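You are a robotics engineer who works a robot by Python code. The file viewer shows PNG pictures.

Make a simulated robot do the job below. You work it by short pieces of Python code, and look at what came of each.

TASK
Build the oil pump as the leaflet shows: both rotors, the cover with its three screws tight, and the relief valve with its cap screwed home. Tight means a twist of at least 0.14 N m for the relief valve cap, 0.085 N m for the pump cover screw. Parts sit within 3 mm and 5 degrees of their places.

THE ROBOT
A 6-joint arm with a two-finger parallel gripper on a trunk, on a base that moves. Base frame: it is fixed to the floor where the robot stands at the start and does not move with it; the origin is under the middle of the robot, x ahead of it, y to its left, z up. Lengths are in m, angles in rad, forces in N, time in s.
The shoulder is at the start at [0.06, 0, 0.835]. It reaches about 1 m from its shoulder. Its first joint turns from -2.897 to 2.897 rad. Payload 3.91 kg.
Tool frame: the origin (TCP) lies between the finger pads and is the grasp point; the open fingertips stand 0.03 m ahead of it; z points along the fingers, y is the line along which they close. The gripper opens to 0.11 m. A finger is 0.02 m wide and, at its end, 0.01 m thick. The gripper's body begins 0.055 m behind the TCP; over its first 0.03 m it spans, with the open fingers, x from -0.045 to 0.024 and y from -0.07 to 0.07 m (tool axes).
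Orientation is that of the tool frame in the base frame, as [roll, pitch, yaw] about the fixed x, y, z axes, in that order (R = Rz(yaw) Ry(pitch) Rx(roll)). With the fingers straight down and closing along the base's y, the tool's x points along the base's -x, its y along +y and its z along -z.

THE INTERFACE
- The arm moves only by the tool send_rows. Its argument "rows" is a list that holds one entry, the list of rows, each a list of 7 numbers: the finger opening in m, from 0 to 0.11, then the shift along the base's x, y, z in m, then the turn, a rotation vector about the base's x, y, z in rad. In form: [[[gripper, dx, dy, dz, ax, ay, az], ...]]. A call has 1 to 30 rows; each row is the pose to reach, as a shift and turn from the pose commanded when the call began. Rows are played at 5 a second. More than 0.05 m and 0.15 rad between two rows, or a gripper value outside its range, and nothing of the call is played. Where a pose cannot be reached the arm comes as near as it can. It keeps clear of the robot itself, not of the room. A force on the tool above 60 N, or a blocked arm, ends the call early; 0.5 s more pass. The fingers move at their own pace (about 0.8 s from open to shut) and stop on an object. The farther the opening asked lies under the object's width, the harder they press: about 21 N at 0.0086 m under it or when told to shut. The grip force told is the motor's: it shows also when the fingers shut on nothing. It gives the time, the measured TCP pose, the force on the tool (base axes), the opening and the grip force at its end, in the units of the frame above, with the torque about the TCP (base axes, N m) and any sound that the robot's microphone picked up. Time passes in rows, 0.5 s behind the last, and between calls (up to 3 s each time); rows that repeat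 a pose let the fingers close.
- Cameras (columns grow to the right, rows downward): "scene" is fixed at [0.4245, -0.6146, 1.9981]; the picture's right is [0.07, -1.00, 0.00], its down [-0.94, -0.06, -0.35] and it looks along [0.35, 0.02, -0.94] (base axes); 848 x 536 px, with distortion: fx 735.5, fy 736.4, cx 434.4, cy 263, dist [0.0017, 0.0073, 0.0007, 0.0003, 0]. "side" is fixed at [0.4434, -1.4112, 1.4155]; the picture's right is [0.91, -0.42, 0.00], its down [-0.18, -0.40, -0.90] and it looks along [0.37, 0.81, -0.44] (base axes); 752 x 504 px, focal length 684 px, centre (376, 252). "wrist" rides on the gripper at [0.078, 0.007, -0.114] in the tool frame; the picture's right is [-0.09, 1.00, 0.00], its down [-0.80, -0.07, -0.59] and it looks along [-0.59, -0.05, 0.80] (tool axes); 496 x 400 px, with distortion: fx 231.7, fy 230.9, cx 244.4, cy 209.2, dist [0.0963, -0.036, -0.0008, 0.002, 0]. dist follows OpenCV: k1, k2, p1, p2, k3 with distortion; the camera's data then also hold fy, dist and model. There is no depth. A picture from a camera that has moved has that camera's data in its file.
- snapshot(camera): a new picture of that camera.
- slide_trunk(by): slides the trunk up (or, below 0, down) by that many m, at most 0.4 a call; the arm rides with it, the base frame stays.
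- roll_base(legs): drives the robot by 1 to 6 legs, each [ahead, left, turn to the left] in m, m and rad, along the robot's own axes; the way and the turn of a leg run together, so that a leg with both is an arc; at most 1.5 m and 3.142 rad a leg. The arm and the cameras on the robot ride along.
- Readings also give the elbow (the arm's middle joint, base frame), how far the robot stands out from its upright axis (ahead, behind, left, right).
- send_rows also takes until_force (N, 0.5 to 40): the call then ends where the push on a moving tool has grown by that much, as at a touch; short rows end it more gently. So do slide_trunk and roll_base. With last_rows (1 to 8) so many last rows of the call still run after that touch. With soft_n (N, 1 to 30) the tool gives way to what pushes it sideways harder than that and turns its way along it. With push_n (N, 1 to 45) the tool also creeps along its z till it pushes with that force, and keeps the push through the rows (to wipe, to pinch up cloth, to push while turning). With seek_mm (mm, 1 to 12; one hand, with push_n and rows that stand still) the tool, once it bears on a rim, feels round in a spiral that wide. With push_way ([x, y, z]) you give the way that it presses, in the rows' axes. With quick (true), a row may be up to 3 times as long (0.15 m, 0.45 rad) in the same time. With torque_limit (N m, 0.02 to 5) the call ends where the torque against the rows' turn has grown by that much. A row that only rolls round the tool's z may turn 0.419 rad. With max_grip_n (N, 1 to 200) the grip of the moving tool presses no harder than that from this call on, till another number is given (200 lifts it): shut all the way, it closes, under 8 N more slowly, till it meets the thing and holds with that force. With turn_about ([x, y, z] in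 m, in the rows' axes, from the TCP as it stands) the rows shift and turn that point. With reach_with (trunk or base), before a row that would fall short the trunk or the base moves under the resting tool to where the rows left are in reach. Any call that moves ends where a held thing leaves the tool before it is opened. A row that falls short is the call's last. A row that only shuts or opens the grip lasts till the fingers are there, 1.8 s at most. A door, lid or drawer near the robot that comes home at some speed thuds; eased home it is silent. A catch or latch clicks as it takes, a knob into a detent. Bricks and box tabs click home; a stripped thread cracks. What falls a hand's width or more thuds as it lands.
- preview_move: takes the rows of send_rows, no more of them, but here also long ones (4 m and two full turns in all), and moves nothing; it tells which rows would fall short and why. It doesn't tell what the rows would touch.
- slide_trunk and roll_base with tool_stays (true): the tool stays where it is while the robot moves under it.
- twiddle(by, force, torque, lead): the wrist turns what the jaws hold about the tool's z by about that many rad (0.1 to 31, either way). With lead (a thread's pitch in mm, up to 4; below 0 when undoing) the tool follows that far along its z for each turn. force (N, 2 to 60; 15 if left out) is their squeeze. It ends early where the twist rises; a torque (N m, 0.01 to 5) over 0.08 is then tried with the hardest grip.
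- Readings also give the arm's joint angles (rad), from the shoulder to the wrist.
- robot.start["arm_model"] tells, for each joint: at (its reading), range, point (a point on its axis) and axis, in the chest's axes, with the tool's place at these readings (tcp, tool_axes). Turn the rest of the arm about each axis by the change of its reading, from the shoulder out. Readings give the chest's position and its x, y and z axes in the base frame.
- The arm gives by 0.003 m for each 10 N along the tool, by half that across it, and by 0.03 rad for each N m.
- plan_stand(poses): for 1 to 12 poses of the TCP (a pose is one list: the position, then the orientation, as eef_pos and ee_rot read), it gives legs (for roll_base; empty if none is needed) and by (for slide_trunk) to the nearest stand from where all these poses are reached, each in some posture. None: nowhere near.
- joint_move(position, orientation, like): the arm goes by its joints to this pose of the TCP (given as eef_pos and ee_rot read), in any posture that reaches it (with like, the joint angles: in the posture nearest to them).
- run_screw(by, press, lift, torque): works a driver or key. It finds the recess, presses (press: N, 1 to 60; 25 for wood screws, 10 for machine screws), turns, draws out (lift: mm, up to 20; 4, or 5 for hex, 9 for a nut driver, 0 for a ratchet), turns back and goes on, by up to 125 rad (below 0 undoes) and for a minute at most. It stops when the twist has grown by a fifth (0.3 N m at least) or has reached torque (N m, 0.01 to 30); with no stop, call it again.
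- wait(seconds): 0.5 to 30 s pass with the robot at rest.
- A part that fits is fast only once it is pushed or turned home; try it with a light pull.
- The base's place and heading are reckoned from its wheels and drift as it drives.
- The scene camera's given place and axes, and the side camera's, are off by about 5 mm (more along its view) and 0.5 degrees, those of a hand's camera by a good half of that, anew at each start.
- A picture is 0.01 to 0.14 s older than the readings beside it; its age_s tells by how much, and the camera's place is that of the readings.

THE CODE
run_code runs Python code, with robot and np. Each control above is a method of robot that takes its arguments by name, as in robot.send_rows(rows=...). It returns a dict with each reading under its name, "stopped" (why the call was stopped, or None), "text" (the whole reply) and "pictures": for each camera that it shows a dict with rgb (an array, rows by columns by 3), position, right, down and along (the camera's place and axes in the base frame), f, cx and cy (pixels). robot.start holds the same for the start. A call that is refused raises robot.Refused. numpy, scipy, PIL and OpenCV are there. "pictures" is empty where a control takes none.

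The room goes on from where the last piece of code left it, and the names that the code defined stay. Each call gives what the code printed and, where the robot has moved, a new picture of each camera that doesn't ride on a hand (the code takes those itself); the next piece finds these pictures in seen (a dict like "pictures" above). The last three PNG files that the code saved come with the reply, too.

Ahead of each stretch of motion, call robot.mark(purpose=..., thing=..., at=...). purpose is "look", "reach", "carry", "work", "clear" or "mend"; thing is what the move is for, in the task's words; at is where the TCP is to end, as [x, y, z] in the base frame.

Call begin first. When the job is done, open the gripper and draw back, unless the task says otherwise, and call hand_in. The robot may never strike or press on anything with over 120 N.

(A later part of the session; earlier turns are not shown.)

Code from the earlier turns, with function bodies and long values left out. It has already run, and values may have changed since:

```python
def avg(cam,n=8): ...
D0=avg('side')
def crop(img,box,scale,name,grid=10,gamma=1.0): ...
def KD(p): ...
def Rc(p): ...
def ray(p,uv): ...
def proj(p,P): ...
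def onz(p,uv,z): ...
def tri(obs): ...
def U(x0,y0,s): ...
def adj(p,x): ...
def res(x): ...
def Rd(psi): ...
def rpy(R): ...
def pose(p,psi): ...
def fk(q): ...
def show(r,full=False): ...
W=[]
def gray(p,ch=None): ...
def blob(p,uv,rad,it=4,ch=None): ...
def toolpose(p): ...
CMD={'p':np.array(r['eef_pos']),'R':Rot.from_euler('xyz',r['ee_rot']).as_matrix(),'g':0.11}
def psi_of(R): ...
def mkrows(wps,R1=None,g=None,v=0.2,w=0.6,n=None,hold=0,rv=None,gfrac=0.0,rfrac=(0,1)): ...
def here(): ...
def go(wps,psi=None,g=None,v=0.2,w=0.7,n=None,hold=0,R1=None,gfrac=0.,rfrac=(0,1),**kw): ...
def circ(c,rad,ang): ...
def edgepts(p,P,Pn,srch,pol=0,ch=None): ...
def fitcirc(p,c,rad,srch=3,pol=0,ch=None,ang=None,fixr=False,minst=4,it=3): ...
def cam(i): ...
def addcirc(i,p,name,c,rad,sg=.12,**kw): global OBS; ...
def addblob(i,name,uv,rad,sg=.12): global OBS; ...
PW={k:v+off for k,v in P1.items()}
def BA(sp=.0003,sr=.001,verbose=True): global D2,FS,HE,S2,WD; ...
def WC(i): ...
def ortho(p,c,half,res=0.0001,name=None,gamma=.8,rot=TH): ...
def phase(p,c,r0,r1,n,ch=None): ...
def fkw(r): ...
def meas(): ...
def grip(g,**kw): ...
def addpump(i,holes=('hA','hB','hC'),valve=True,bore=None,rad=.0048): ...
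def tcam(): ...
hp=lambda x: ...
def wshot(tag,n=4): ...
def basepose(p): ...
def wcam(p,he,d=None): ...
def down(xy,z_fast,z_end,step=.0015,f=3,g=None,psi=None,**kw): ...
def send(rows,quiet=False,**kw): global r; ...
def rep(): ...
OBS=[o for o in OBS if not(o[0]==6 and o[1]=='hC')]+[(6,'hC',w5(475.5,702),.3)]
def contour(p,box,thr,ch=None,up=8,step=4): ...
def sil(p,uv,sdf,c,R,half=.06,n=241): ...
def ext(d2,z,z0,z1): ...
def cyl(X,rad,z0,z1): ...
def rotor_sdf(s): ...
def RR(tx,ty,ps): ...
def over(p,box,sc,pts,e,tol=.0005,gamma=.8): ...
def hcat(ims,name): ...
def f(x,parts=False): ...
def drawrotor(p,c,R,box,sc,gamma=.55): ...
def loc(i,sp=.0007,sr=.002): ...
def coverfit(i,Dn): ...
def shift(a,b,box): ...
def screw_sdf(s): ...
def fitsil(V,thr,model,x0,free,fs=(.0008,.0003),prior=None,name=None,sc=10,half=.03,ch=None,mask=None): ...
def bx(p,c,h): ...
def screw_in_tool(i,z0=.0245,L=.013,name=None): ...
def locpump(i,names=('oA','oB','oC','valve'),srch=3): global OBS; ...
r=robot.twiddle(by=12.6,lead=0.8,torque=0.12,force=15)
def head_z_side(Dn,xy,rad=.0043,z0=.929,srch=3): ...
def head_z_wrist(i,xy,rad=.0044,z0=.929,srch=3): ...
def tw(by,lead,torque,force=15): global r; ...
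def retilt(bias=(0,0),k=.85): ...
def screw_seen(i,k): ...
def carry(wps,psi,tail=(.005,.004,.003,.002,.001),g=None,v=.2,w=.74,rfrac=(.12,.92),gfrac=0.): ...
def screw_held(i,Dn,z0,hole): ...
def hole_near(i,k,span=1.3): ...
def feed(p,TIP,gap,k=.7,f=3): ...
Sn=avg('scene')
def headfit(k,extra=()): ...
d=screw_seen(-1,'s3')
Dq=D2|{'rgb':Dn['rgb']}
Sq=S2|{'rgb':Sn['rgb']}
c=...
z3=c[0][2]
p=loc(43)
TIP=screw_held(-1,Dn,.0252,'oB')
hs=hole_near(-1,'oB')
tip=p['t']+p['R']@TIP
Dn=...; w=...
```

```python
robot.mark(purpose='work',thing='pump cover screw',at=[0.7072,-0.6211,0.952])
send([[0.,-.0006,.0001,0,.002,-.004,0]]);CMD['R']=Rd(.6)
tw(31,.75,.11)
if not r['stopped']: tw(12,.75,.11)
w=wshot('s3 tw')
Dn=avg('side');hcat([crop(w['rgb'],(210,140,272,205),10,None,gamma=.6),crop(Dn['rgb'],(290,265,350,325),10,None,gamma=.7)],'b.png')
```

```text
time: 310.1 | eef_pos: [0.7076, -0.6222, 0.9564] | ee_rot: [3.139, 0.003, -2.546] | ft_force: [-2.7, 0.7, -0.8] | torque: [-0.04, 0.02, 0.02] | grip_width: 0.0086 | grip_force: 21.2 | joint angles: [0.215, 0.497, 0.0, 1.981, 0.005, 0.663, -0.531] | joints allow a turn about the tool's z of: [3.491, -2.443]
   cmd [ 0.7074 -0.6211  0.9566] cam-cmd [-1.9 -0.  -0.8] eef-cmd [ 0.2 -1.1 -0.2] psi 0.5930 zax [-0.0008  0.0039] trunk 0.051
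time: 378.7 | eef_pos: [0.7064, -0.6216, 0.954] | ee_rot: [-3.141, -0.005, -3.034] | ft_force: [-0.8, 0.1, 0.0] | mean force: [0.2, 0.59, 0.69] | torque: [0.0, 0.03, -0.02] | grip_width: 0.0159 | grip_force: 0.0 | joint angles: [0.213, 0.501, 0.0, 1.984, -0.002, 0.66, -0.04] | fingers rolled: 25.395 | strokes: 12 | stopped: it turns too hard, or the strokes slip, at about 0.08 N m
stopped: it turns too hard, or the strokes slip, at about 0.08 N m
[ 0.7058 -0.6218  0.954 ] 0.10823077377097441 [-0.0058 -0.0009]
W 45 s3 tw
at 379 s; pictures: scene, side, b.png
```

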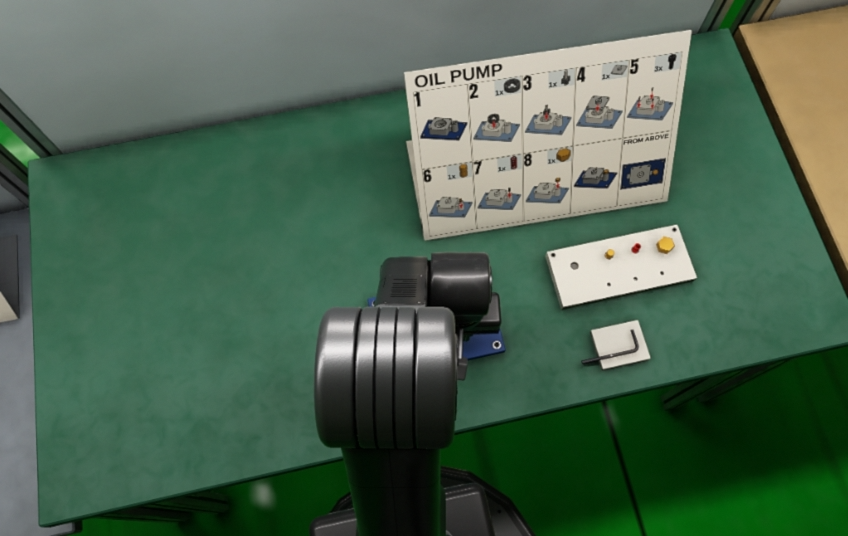

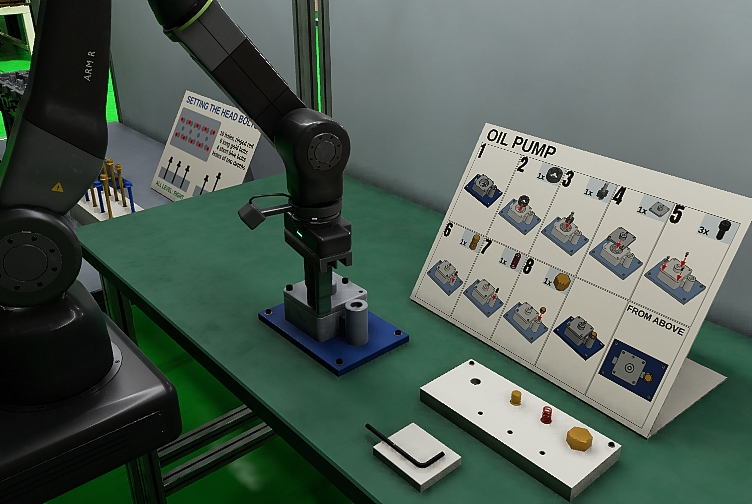

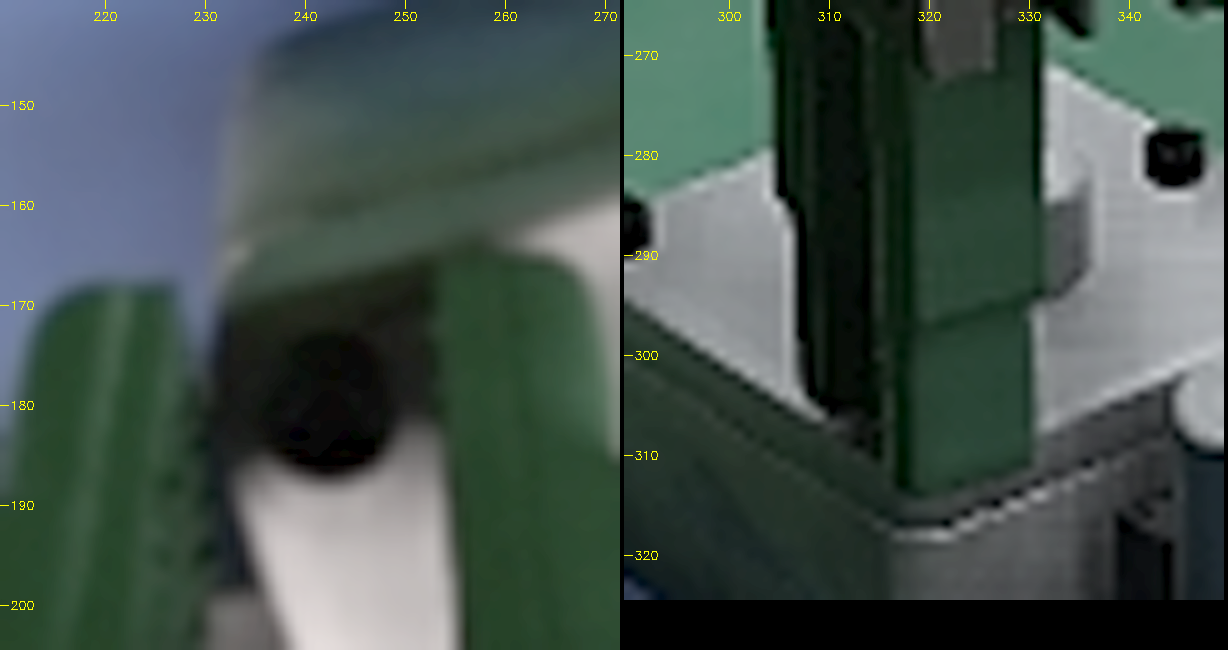

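```python
c=screw_in_tool(-1,.9540-.9268);print(c)
dd=CMD['R']@[c[0][0],c[0][1]+.0001,0];print(dd)
send([[.016,float(dd[0])*.8,float(dd[1])*.8,-.001,0,0,0]]*2)
CMD['p'][:2]=[.7070,-.6211]
w=wshot('s3 centred');print(screw_in_tool(-1,.9530-.9268))
tw(8,.75,.11,force=40)
w=wshot('s3 tw2')
Dn=avg('side');hcat([crop(w['rgb'],(210,140,272,205),10,None,gamma=.6),crop(Dn['rgb'],(290,265,350,325),10,None,gamma=.7)],'b.png')
```

```text
(array([-0.0014,  0.0003,  0.0272]), np.float64(0.005688439106689598), 39)
[0.0014 0.0006 0.    ]
time: 379.2 | eef_pos: [0.7079, -0.6212, 0.9519] | ee_rot: [-3.14, -0.005, -3.034] | ft_force: [0.1, 0.4, 0.1] | torque: [-0.01, -0.04, 0.01] | grip_width: 0.0159 | grip_force: 0.0 | joint angles: [0.211, 0.508, 0.0, 1.983, -0.002, 0.656, -0.037] | joints allow a turn about the tool's z of: [2.967, -2.967]
   cmd [ 0.7085 -0.6206  0.953 ] cam-cmd [-0.8 -0.8 -0.5] eef-cmd [-0.6 -0.6 -1.1] psi 0.1096 zax [-0.0056 -0.001 ] trunk 0.051
W 46 s3 centred
(array([ 0.0001, -0.0004,  0.0262]), np.float64(0.08071764809041782), 36)
time: 394.8 | eef_pos: [0.7064, -0.6227, 0.9527] | ee_rot: [3.139, -0.005, -2.984] | ft_force: [0.4, -0.6, -1.0] | mean force: [0.59, 0.47, 0.59] | torque: [0.03, 0.04, -0.03] | grip_width: 0.0171 | grip_force: 0.1 | joint angles: [0.215, 0.504, 0.0, 1.984, 0.005, 0.656, -0.096] | fingers rolled: 3.107 | strokes: 4 | stopped: the twist at the wrist rose to the torque asked for
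stopped: the twist at the wrist rose to the torque asked for
[ 0.7058 -0.6223  0.9529] 0.1577270501188643 [-0.0054  0.0023]
W 47 s3 tw2
at 395 s; pictures: scene, side, b.png
```

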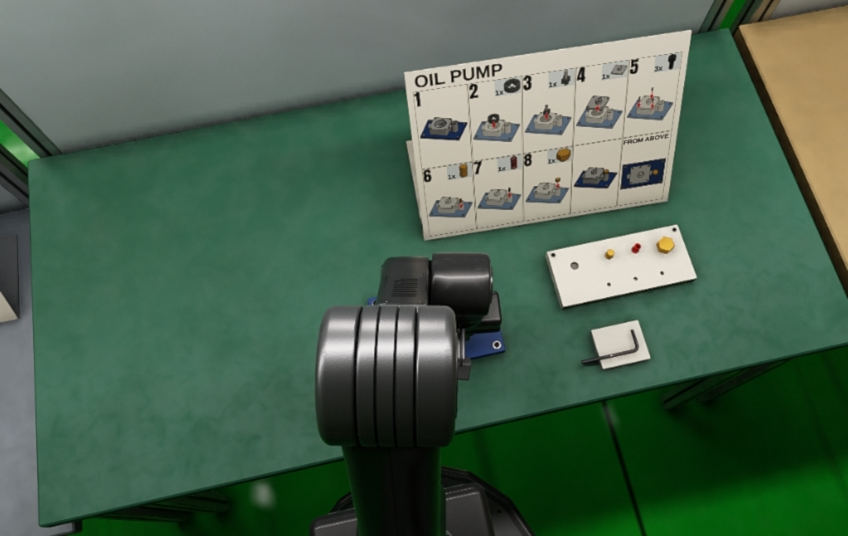

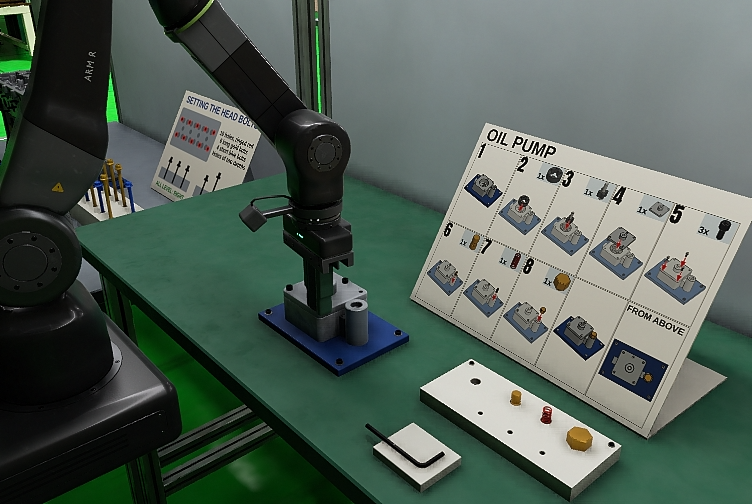

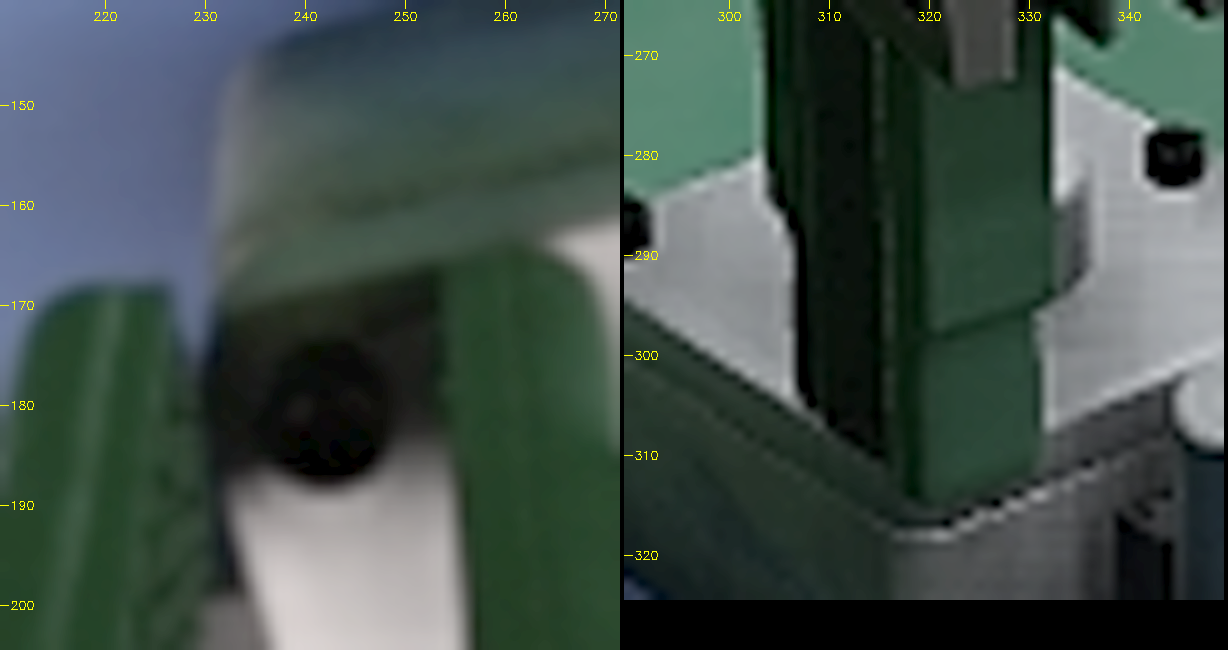

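```python
CMD['p']=np.array([.7058,-.6219,.9529]);retilt(k=.6)
robot.mark(purpose='reach',thing='relief valve plunger',at=[0.8706,-0.8622,0.914])
p0=CMD['p'].copy()
carry([p0+[0,0,.022],[0.725,-0.66,0.985],[0.80,-0.76,0.98],[0.862,-0.85,0.955],[0.8706,-0.8622,0.932]],psi=.29,g=.024,tail=(.004,.003,.001),rfrac=(.06,.97),gfrac=.02)
w=wshot('over plunger');Sn=avg('scene');Dn=avg('side')
crop(Dn['rgb'],(270,260,385,350),9,'c.png',gamma=.7)
crop(w['rgb'],(90,110,370,250),5,'b.png',grid=20)
for k in 'ABC': print(k,head_z_side(Dn,PW['h'+k]+[0,.0003,0],z0=.927))
```

```text
tilt [-0.0032  0.0014] [-0.0054  0.0023]
time: 398.6 | eef_pos: [0.8708, -0.8603, 0.9324] | ee_rot: [3.137, 0.0, -2.86] | ft_force: [-0.2, -0.5, 0.2] | torque: [-0.03, 0.01, 0.02] | grip_width: 0.0238 | grip_force: 0.1 | joint angles: [0.672, 0.902, 0.0, 1.257, 0.003, 0.984, -0.674] | joints allow a turn about the tool's z of: [3.665, -2.269]
   cmd [ 0.8706 -0.8622  0.932 ] cam-cmd [ 0.   0.3 -0.1] eef-cmd [0.2 1.9 0.4] psi 0.2808 zax [-0.002   0.0032] trunk 0.051
W 48 over plunger
A (np.float64(0.9264988180334255), array([50.3447]))
B (np.float64(0.9260327959642598), array([91.5564]))
C (np.float64(0.9263211661505029), array([47.1521]))
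at 399 s; pictures: scene, side, c.png, b.png
```

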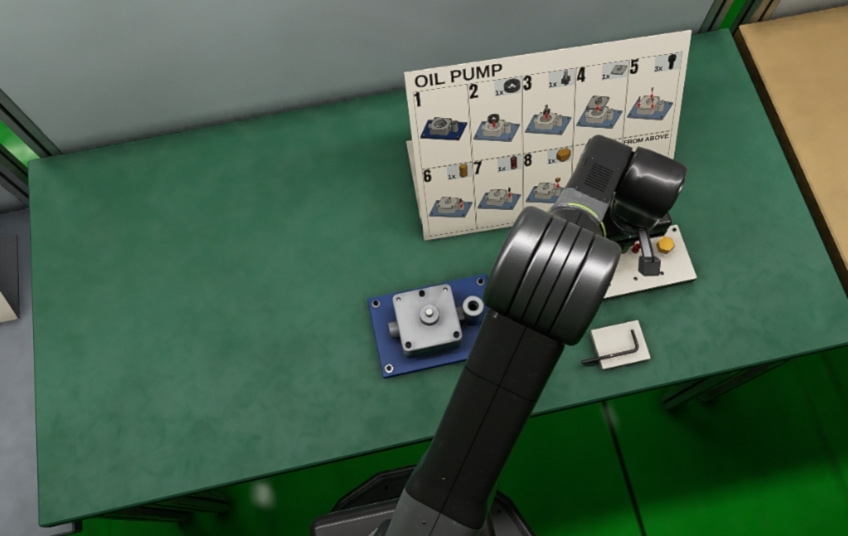

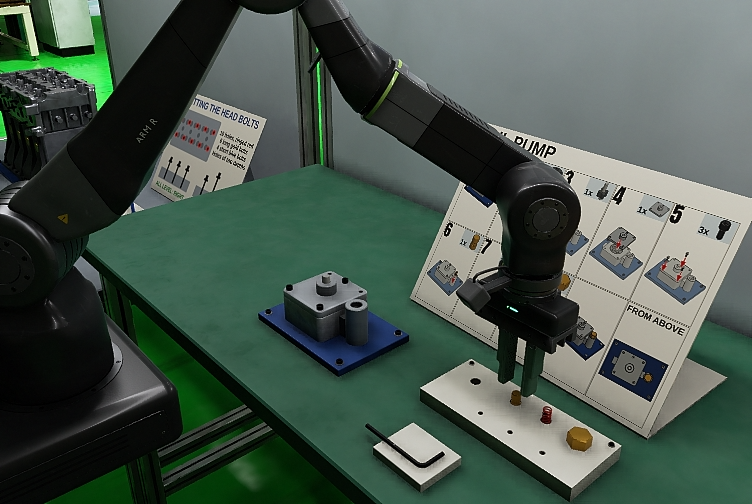

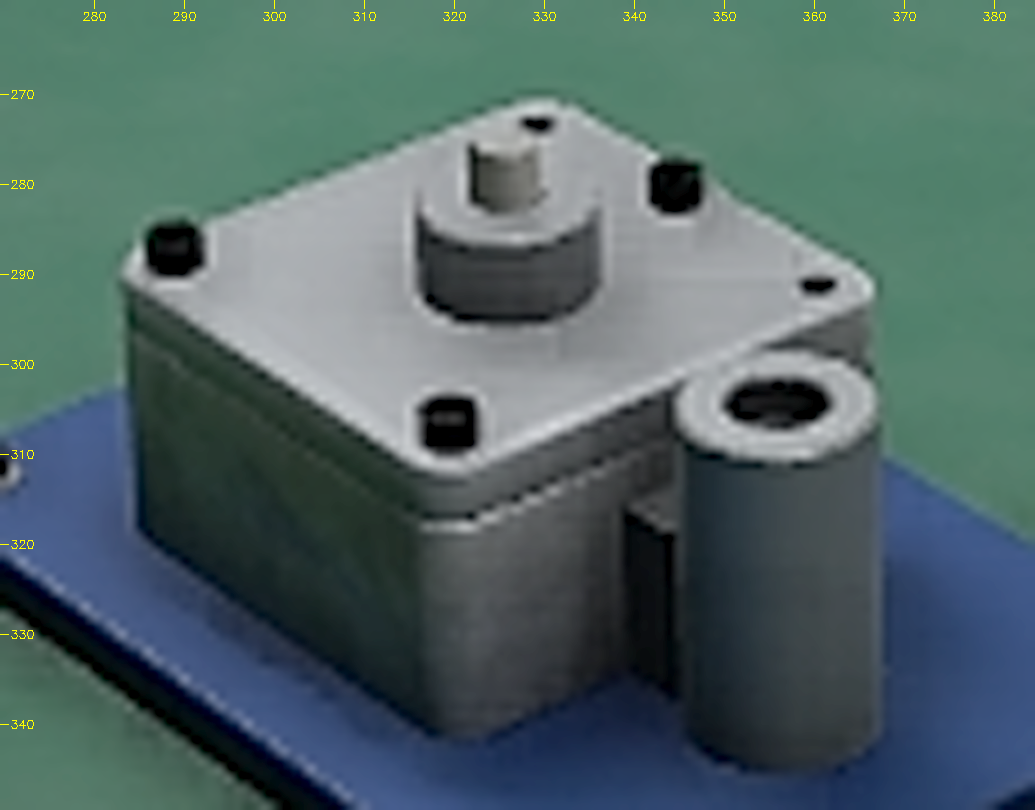

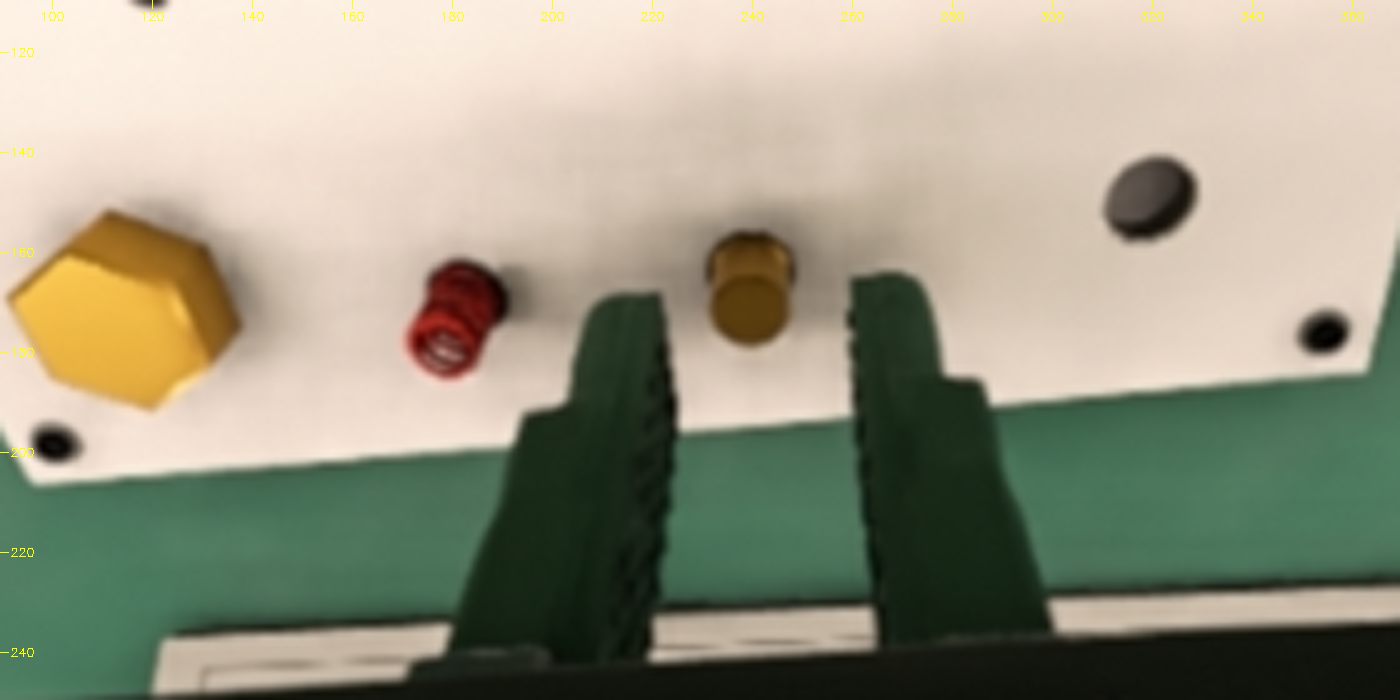

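```python
def loctray(i):
    i=i if i>=0 else len(W)+i;p=WC(i)
    for k in('tbolt','tbolt2'):
        u=proj(p,PW[k])
        if 10<u[0]<486 and not(170<u[0]<310): addblob(i,k,u,8,.3)
    return loc(i)
p=loctray(-1)
def top_seen(i,c0,rad,fixr=False,span=1.5,ch=None,srch=3):
    p=WC(i);a=psi_of(p['R'])
    c,rad,e,n=fitcirc(p,c0,rad,pol=1,srch=srch,ang=a+np.linspace(-span,span,40),fixr=fixr,ch=ch);print('top',c,rad,e,n,'rel',(c-p['t'])*1e3,'tool',p['R'].T@(c-p['t'])*1e3);return c-p['t']
d=top_seen(-1,PW['plunger'],.0056,ch=(0,0,1))
go(np.r_[CMD['p'][:2]+d[:2],0.9152],psi=.29,g=.022,v=.04)
w=wshot('plunger pre');p=loctray(-1);d=top_seen(-1,PW['plunger'],.0056,ch=(0,0,1),span=1.2,fixr=True)
if np.abs(d[:2]).max()<.0009:
    grip(0.0);w=wshot('plunger grip');p=loctray(-1);d=top_seen(-1,PW['plunger'],.0056,ch=(0,0,1),span=1.1,fixr=True)
    if .009<r['grip_width']<.013:
        robot.mark(purpose='carry',thing='relief valve plunger',at=[0.7527,-0.6442,0.960])
        p0=CMD['p'].copy()
        carry([p0+[0,0,.035],[0.855,-0.83,0.985],[0.79,-0.71,1.008],[0.759,-0.656,1.008],[0.7527,-0.6442,0.989]],psi=.3,tail=(.004,.003,.002,.001))
        w=wshot('plunger over');Dn=avg('side')
        hcat([crop(w['rgb'],(205,125,277,205),9,None,gamma=.6),crop(Dn['rgb'],(325,250,390,320),10,None,gamma=.7)],'a.png')
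```

```text
loc 48 cost 1.6 d [-0.2  0.6  0.3  1.4  0.4 -1.8] t [ 0.8705 -0.8609  0.9324] t-cmd [-0.1  1.3  0.4] zax [-0.0015  0.0041] psi 0.2821
top [ 0.8707 -0.8624  0.8922] 0.005712883516005447 0.0035026822881771905 40 rel [  0.1937  -1.5801 -40.2728] tool [ 0.2412 -1.7474 40.2656]
time: 399.8 | eef_pos: [0.8703, -0.8631, 0.915] | ee_rot: [3.137, -0.001, -2.852] | ft_force: [0.1, 0.6, 0.7] | torque: [0.01, 0.0, 0.0] | grip_width: 0.0207 | grip_force: 0.0 | joint angles: [0.675, 0.932, 0.0, 1.258, 0.003, 0.956, -0.686] | joints allow a turn about the tool's z of: [3.665, -2.269]
   cmd [ 0.8708 -0.8638  0.9152] cam-cmd [-0.5  0.8  0.5] eef-cmd [-0.5  0.7 -0.2] psi 0.2911 zax [-0.0044  0.0047] trunk 0.051
W 49 plunger pre
loc 49 cost 0.3 d [ 0.   0.3 -0.1  0.7  0.2 -0.7] t [ 0.8705 -0.863   0.9152] t-cmd [-0.3  0.8 -0. ] zax [-0.0026  0.0038] psi 0.2896
top [ 0.8708 -0.8622  0.8922] 0.0056 0.08238946817549185 40 rel [  0.3447   0.7454 -23.0151] tool [-0.5745  0.5152 23.0168]
time: 400.3 | eef_pos: [0.8704, -0.8634, 0.9151] | ee_rot: [-3.14, -0.006, -2.853] | ft_force: [-0.4, -0.2, -0.4] | mean force: [-0.18, -0.1, 0.02] | torque: [-0.01, 0.02, -0.01] | grip_width: 0.0107 | grip_force: 20.7 | joint angles: [0.674, 0.93, 0.0, 1.26, -0.005, 0.951, -0.679] | joints allow a turn about the tool's z of: [3.665, -2.269]
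   cmd [ 0.8708 -0.8638  0.9152] cam-cmd [-0.3  0.2  0. ] eef-cmd [-0.4  0.4 -0.1] psi 0.2895 zax [-0.0046 -0.0024] trunk 0.051
W 50 plunger grip
loc 50 cost 0.2 d [-0.2  0.2 -0.  -0.1 -0.   0.6] t [ 0.8704 -0.8633  0.9152] t-cmd [-0.4  0.4 -0. ] zax [-0.0034 -0.0021] psi 0.2899
top [ 0.8711 -0.8632  0.8922] 0.0056 0.007749301511402254 39 rel [  0.7958   0.1107 -23.0044] tool [-0.8839 -0.0978 23.0012]
time: 403.9 | eef_pos: [0.7527, -0.6439, 0.9895] | ee_rot: [-3.142, -0.003, -2.842] | ft_force: [0.2, 1.0, 0.0] | torque: [0.0, 0.0, 0.03] | grip_width: 0.0107 | grip_force: 21.2 | joint angles: [0.278, 0.497, 0.0, 1.819, 0.0, 0.826, -0.293] | joints allow a turn about the tool's z of: [3.316, -2.618]
   cmd [ 0.7527 -0.6442  0.989 ] cam-cmd [-0.3  0.7  1.1] eef-cmd [0.  0.3 0.5] psi 0.2995 zax [-0.0021 -0.0001] trunk 0.051
W 51 plunger over
at 404 s; pictures: scene, side, a.png
```

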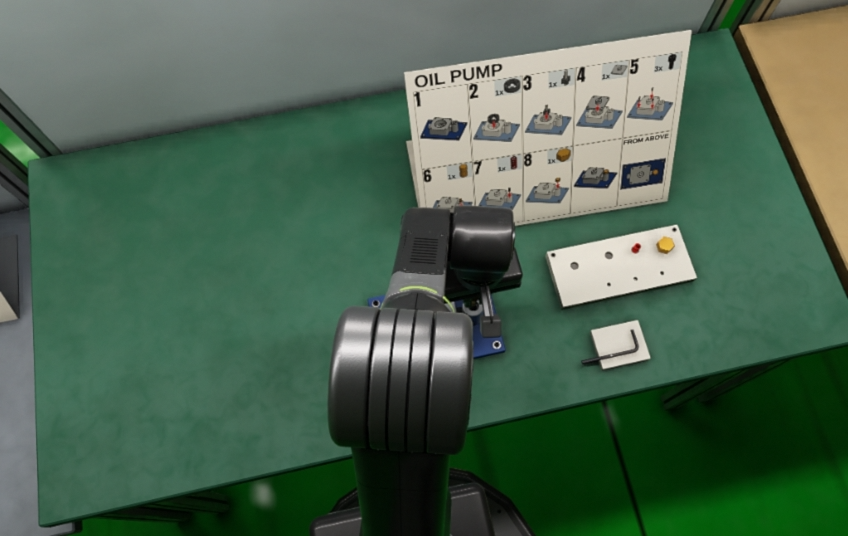

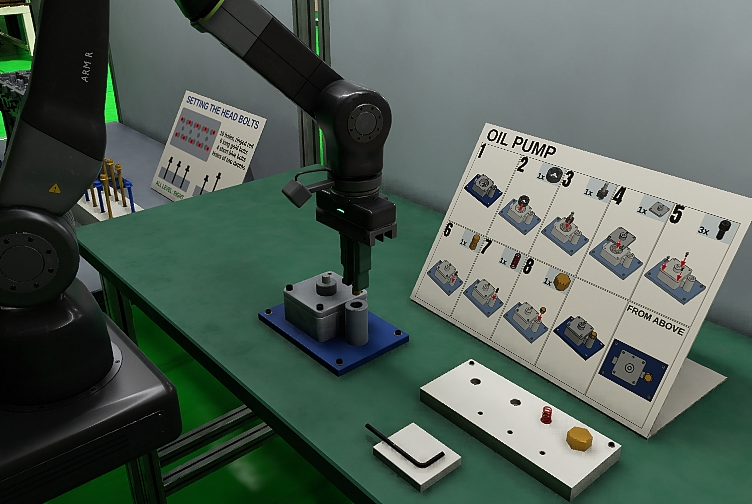

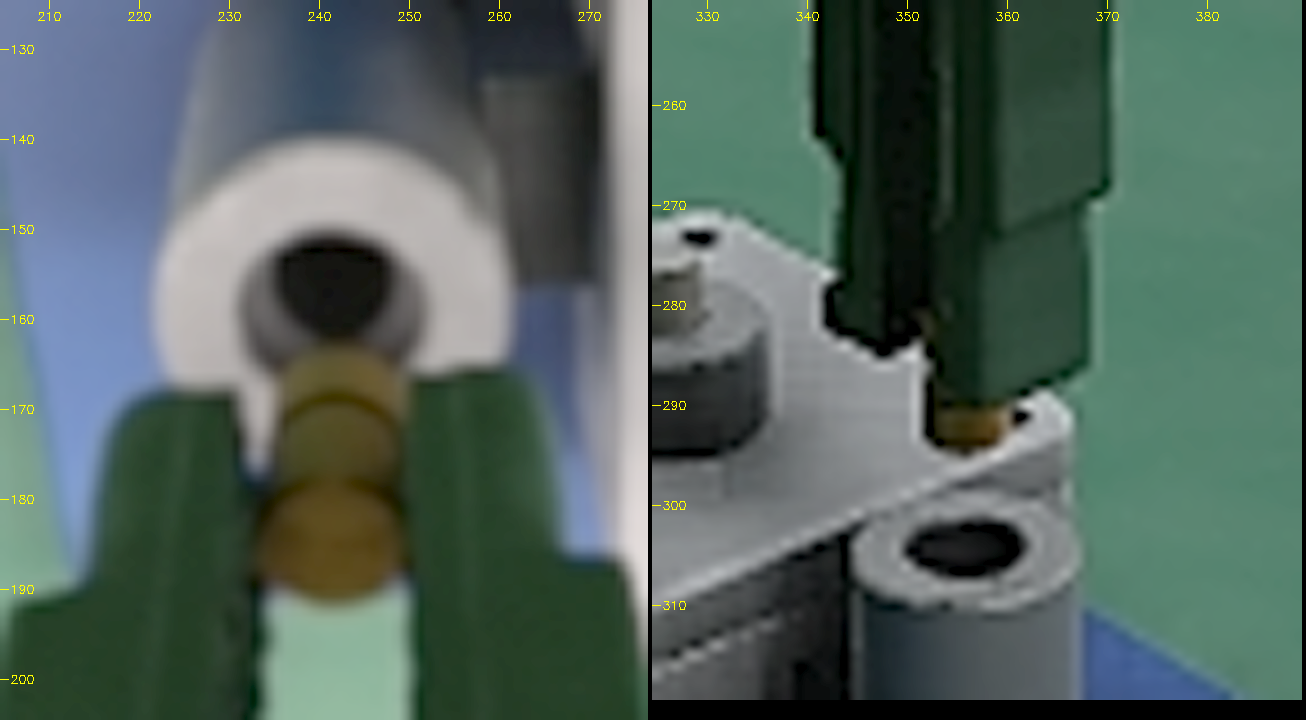

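```python
def locvalve(i,span=1.6):
    global OBS
    i=i if i>=0 else len(W)+i;p=WC(i);a=psi_of(p['R'])+np.pi
    c,rad,e,n=fitcirc(p,PW['valve'],.00835,pol=1,srch=3,ang=a+np.linspace(-span,span,50),fixr=True);print('valve in',(c-PW['valve'])*1e3,e,n)
    c2,rad,e,n=fitcirc(p,PW['valve'],.0159,pol=-1,srch=3,ang=a+np.linspace(-span,span,50));print('valve out',(c2-PW['valve'])*1e3,rad,e,n)
    OBS=[o for o in OBS if not(o[0]==i and o[1]=='valve')]+[(i,'valve',proj(p,(c+c2)/2),.2)]
    return loc(i)
p=locvalve(-1);Dq=D2|{'rgb':Dn['rgb']}
top=p['t']+p['R']@[-.0008,0,.023]
V=[(p,(233,160,250,194)),(Dq,(350,284,361,297))]
x=fitsil(V,14,lambda s:(lambda X:cyl(X,s[0]-.0005,-s[1]+.0005,-.0005)-.0005),np.r_[top,0,0,0,.0056,.021],[0,1,3,4,6,7],name='a.png',sc=20,prior=lambda x:x[3:5]*.003,ch=(0,.2,.8),fs=(.0004,.0002));print(x)
tip=x[:3]-RR(*x[3:6])[:,2]*x[7];TIP=p['R'].T@(tip-p['t']);print('tip',(tip-PW['valve'])*1e3,'top',(x[:3]-PW['valve'])*1e3,'in tool',TIP)
print(fitcirc(p,PW['valve']-[0,0,.009],.006,pol=1,srch=3))
```

```text
valve in [ 0.0672 -0.3313  0.    ] 0.12058922500924554 50
valve out [-0.0175 -0.1927  0.    ] 0.01598856680551409 0.07371753171392728 50
loc 51 cost 0.1 d [-0.   0.2  0.   0.1  0.   0. ] t [ 0.7526 -0.6436  0.9896] t-cmd [-0.1  0.6  0.6] zax [-0.0018 -0.0001] psi 0.2997
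[ 0.7528 -0.6434  0.9666  0.0451 -0.0499  0.      0.0065  0.0211]
tip [-0.8604  1.7887 17.1677] top [ 0.091   0.7353 38.2289] in tool [0.0002 0.0014 0.0441]
(array([ 0.7533, -0.644 ,  0.9193]), np.float64(0.0055967634432940085), np.float64(0.2541943701125215), 89)
at 404 s; pictures: a.png
```

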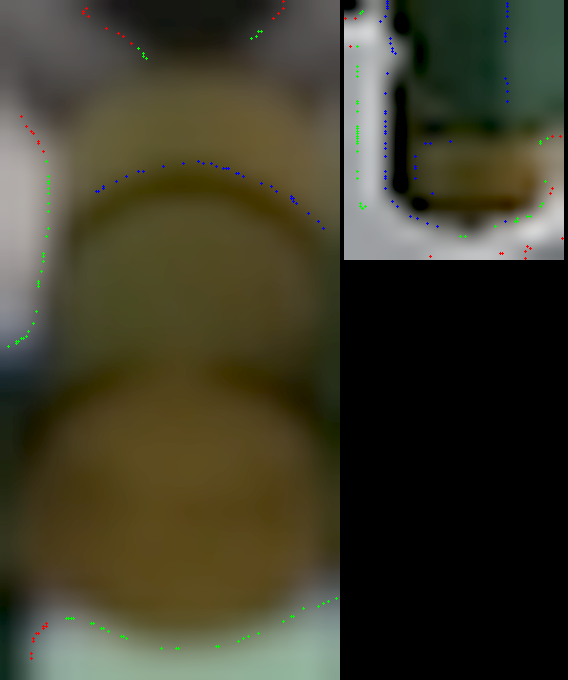

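```python
V=[(p,(233,158,252,194)),(Dq,(351,289,362,297))]
x=fitsil(V,9,lambda s:(lambda X:cyl(X,s[0]-.0005,-s[1]+.0005,-.0005)-.0005),np.r_[top,0,-.04,0,.0057,.0205],[0,1,3,4,7],name='a.png',sc=20,prior=lambda x:x[3:5]*.003,ch=(.6,0,-1),fs=(.0003,.0002));print(x)
tip=x[:3]-RR(*x[3:6])[:,2]*x[7];TIP=p['R'].T@(tip-p['t']);print('tip',(tip-PW['valve'])*1e3,'top',(x[:3]-PW['valve'])*1e3,'in tool',TIP)
```

```text
[ 0.7536 -0.6436  0.9666  0.0327 -0.0283  0.      0.0057  0.0209]
tip [ 0.2395  1.1767 17.3116] top [ 0.9235  0.5835 38.2289] in tool [-0.0006  0.0005  0.0439]
at 404 s; pictures: a.png
```

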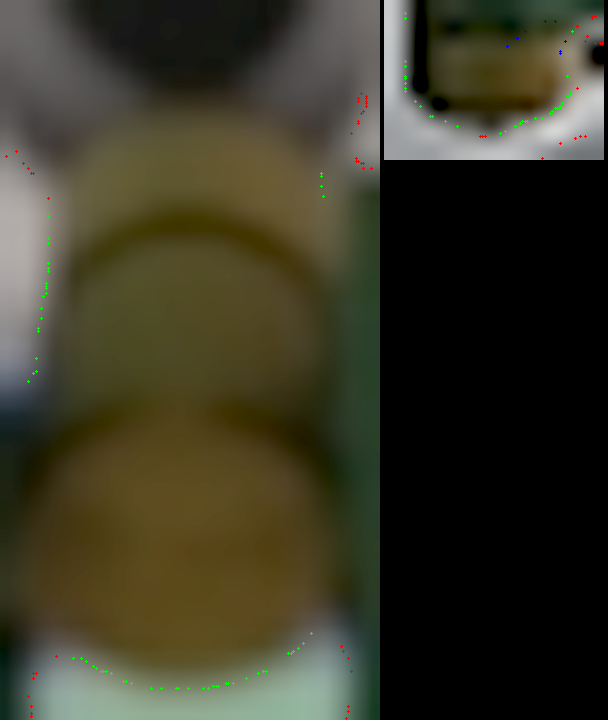

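```python
down(CMD['p'][:2]+[-.0005,-.0010],0.969,0.9585,.0012,f=2.5)
w=wshot('plunger in');Dn=avg('side')
hcat([crop(w['rgb'],(205,125,277,205),9,None,gamma=.6),crop(Dn['rgb'],(325,250,390,320),10,None,gamma=.7)],'a.png')
```

```text
time: 407.0 | eef_pos: [0.7521, -0.6447, 0.9605] | ee_rot: [-3.142, -0.001, -2.842] | ft_force: [1.0, 0.0, 1.7] | torque: [0.02, 0.0, 0.01] | grip_width: 0.0104 | grip_force: 21.0 | joint angles: [0.281, 0.559, 0.0, 1.843, 0.0, 0.738, -0.297] | joints allow a turn about the tool's z of: [3.316, -2.618]
   cmd [ 0.7522 -0.6452  0.9585] cam-cmd [-0.8 -0.7  0.4] eef-cmd [-0.1  0.5  2. ] psi 0.2982 zax [-0.0021  0.0005] trunk 0.051
W 52 plunger in
at 407 s; pictures: scene, side, a.png
```

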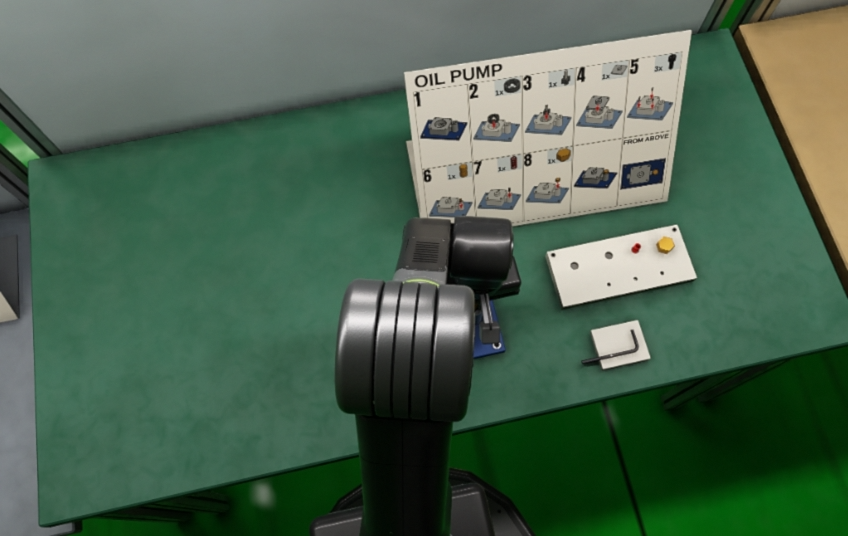

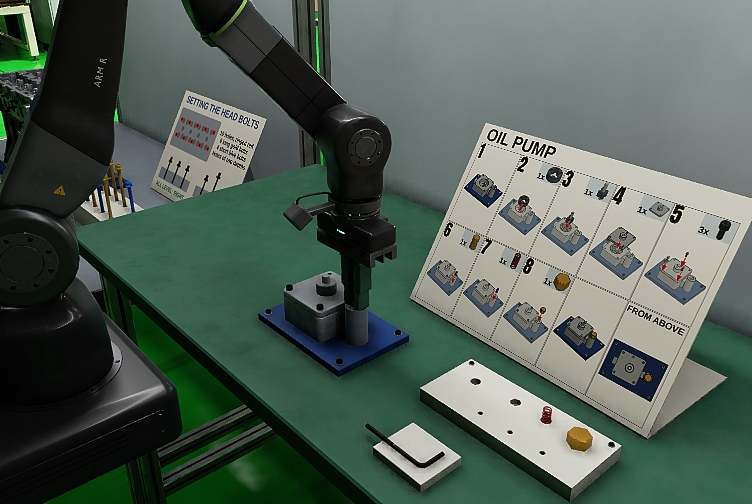

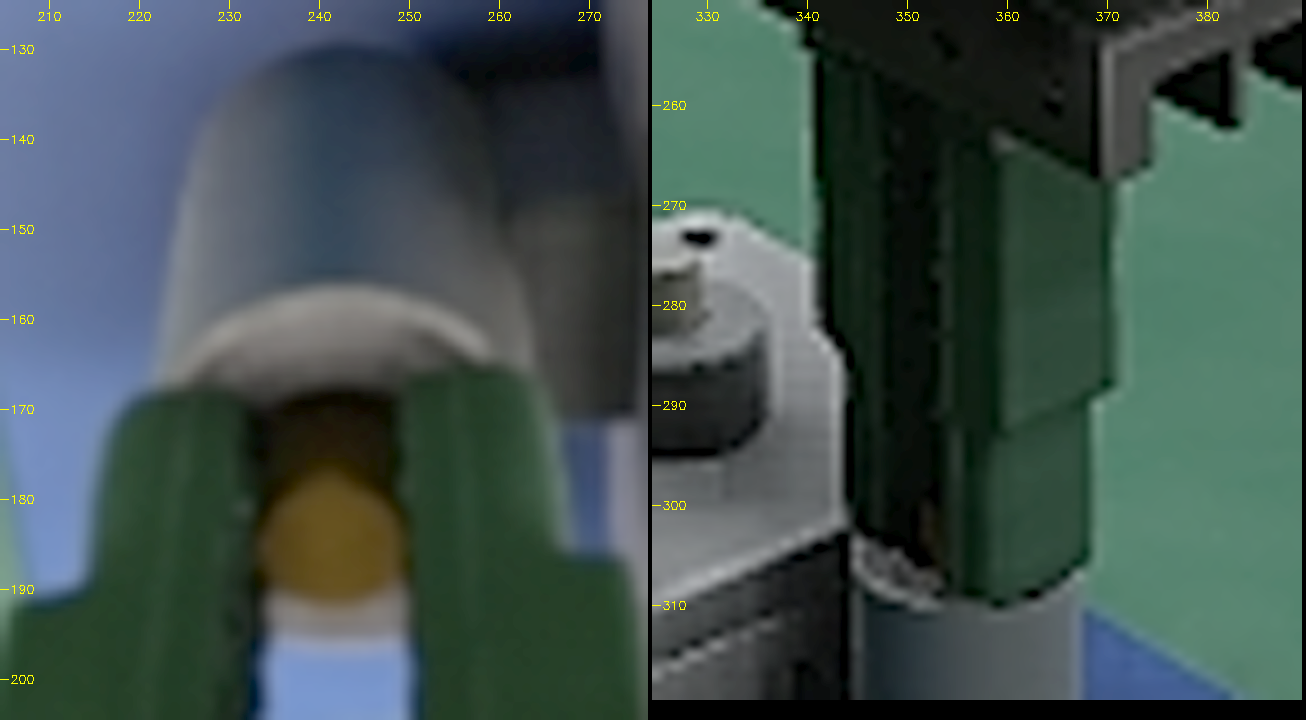

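```python
robot.mark(purpose='clear',thing='relief valve plunger',at=[0.80,-0.665,0.995])
send([[.019,0,0,.0006,0,0,0]]*2)
w=wshot('plunger released')
p0=CMD['p'].copy()
go([p0+[0,0,.018],[0.802,-0.668,0.992]],psi=.05,g=.024,v=.12,rfrac=(.2,1))
w=wshot('into bore');Dn=avg('side');p=WC(-1);u=proj(p,PW['valve'])
hcat([crop(W[-2]['rgb'],(205,125,277,205),9,None,gamma=.6),crop(w['rgb'],bx(p,PW['valve'],32),11,None,gamma=.5)],'a.png')
```

```text
time: 408.2 | eef_pos: [0.7519, -0.645, 0.9605] | ee_rot: [-3.142, -0.001, -2.842] | ft_force: [0.0, 0.0, 1.3] | torque: [-0.02, -0.03, 0.03] | grip_width: 0.0188 | grip_force: 0.0 | joint angles: [0.281, 0.559, 0.0, 1.843, 0.0, 0.74, -0.298] | joints allow a turn about the tool's z of: [3.316, -2.618]
   cmd [ 0.7522 -0.6452  0.9591] cam-cmd [-1.  -1.  -0.2] eef-cmd [-0.3  0.2  1.4] psi 0.2984 zax [-0.0026  0.0005] trunk 0.051
W 53 plunger released
time: 409.9 | eef_pos: [0.8025, -0.6671, 0.9932] | ee_rot: [3.138, -0.005, -3.096] | ft_force: [0.6, -0.1, 0.6] | torque: [-0.02, 0.0, -0.01] | grip_width: 0.0237 | grip_force: 0.1 | joint angles: [0.333, 0.583, 0.0, 1.655, 0.003, 0.908, -0.101] | joints allow a turn about the tool's z of: [2.967, -2.793]
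   cmd [ 0.802 -0.668  0.992] cam-cmd [-0.5  0.8  1.5] eef-cmd [0.5 0.9 1.2] psi 0.0483 zax [-0.0052  0.0032] trunk 0.051
W 54 into bore
at 410 s; pictures: scene, side, a.png
```

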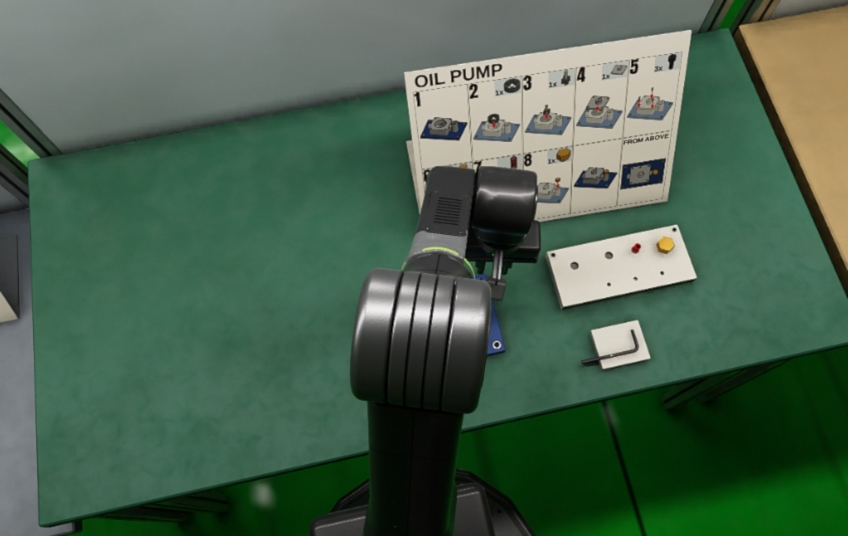

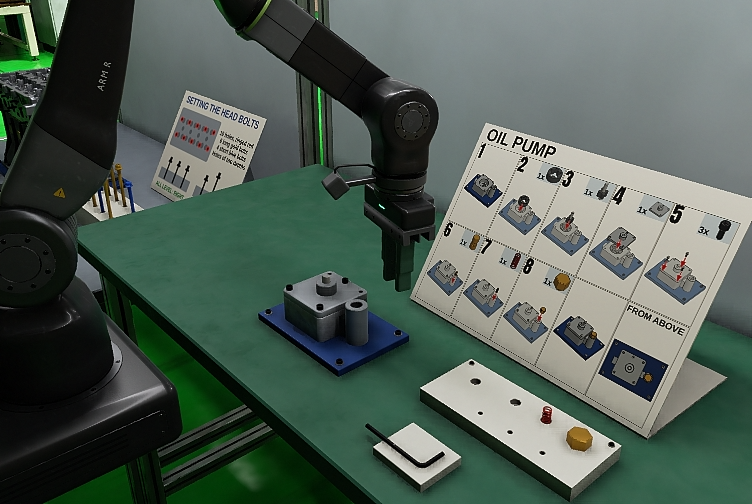

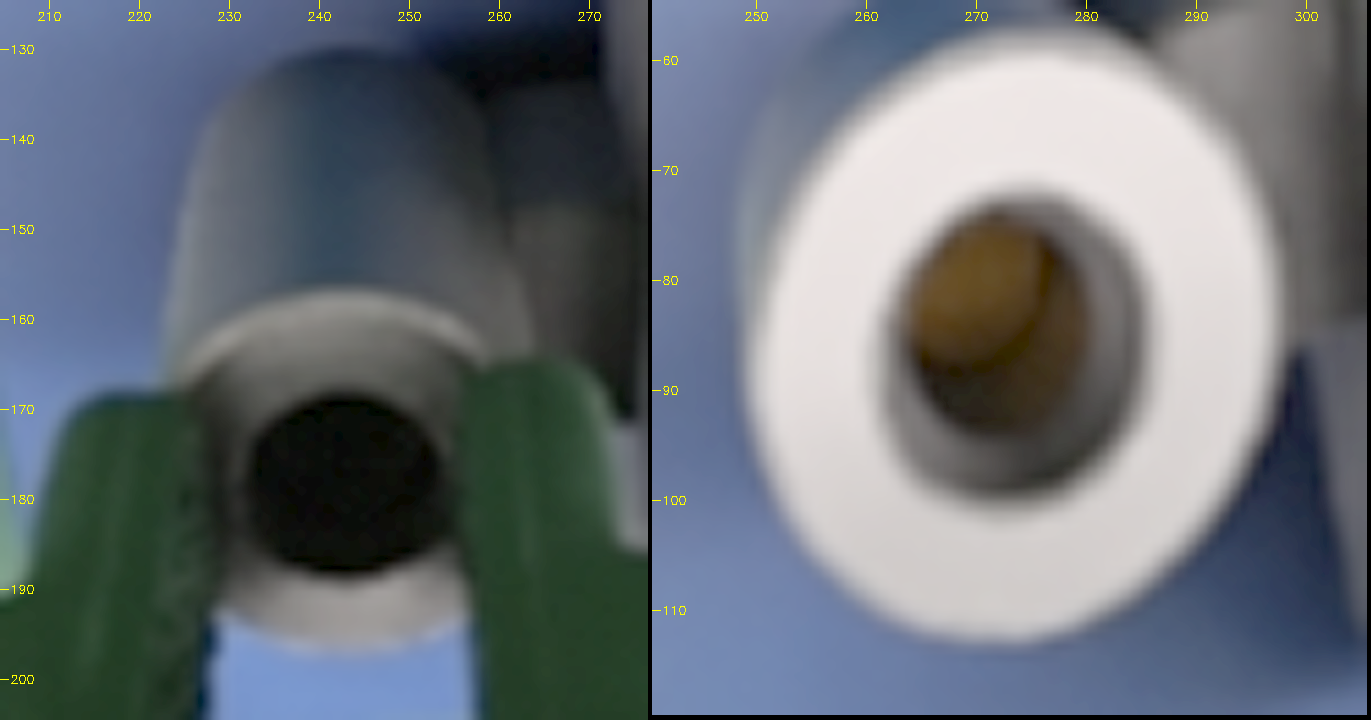

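```python
b=bx(p,PW['valve'],32);uv=np.array([b[0]+(1022-652)/11-.5,b[1]+335/11-.5]);p=locvalve(-1,3.1)
for z in np.arange(.915,.88,-.005): print('%.3f'%z,'r %.1f'%(np.linalg.norm((onz(p,uv,z)-PW['valve'])[:2])*1e3))
robot.mark(purpose='reach',thing='relief valve spring',at=[0.8836,-0.9053,0.918])
carry([[0.84,-0.78,0.985],[0.879,-0.892,0.957],[0.8836,-0.9058,0.935]],psi=.29,g=.022,tail=(.004,.003,.001))
w=wshot('over spring');p=loctray(-1);Dn=avg('side')
d=top_seen(-1,PW['spring'],.0055,ch=(0,1,0))
hcat([crop(w['rgb'],(205,135,277,205),10,None,gamma=.7),crop(D0['rgb'],(530,395,565,430),20,None,gamma=.8)],'a.png')
```

```text
valve in [-0.4831  0.226   0.    ] 0.1801899041272972 50
valve out [-0.085   0.1374  0.    ] 0.015534280768023132 0.11526021216645699 49
loc 54 cost 0.1 d [ 0.3 -0.2  0.  -0.1 -0.1  0. ] t [ 0.8023 -0.6676  0.993 ] t-cmd [0.3 0.4 1. ] zax [-0.0035  0.0022] psi 0.0479
0.915 r 1.9
0.910 r 2.7
0.905 r 3.6
0.900 r 4.5
0.895 r 5.4
0.890 r 6.4
0.885 r 7.3
0.880 r 8.2
time: 412.6 | eef_pos: [0.8849, -0.906, 0.9342] | ee_rot: [3.14, 0.001, -2.854] | ft_force: [0.0, 0.7, -0.3] | torque: [0.01, -0.01, 0.0] | grip_width: 0.0237 | grip_force: 0.2 | joint angles: [0.733, 0.96, 0.0, 1.127, 0.003, 1.052, -0.742] | joints allow a turn about the tool's z of: [3.665, -2.269]
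   cmd [ 0.8836 -0.9058  0.935 ] cam-cmd [-0.9 -1.1  0.4] eef-cmd [ 1.3 -0.2 -0.8] psi 0.2868 zax [0.0027 0.004 ] trunk 0.051
W 55 over spring
loc 55 cost 0.3 d [-0.3 -0.  -0.4  0.1  0.2 -0.3] t [ 0.8835 -0.9063  0.9345] t-cmd [-0.1 -0.5 -0.5] zax [0.0009 0.0021] psi 0.2878
top [ 0.8841 -0.9053  0.8951] 0.004810291556046635 0.07422533634162884 40 rel [  0.6253   0.9979 -39.3337] tool [-0.8251  0.7096 39.3363]
at 413 s; pictures: scene, side, a.png
```

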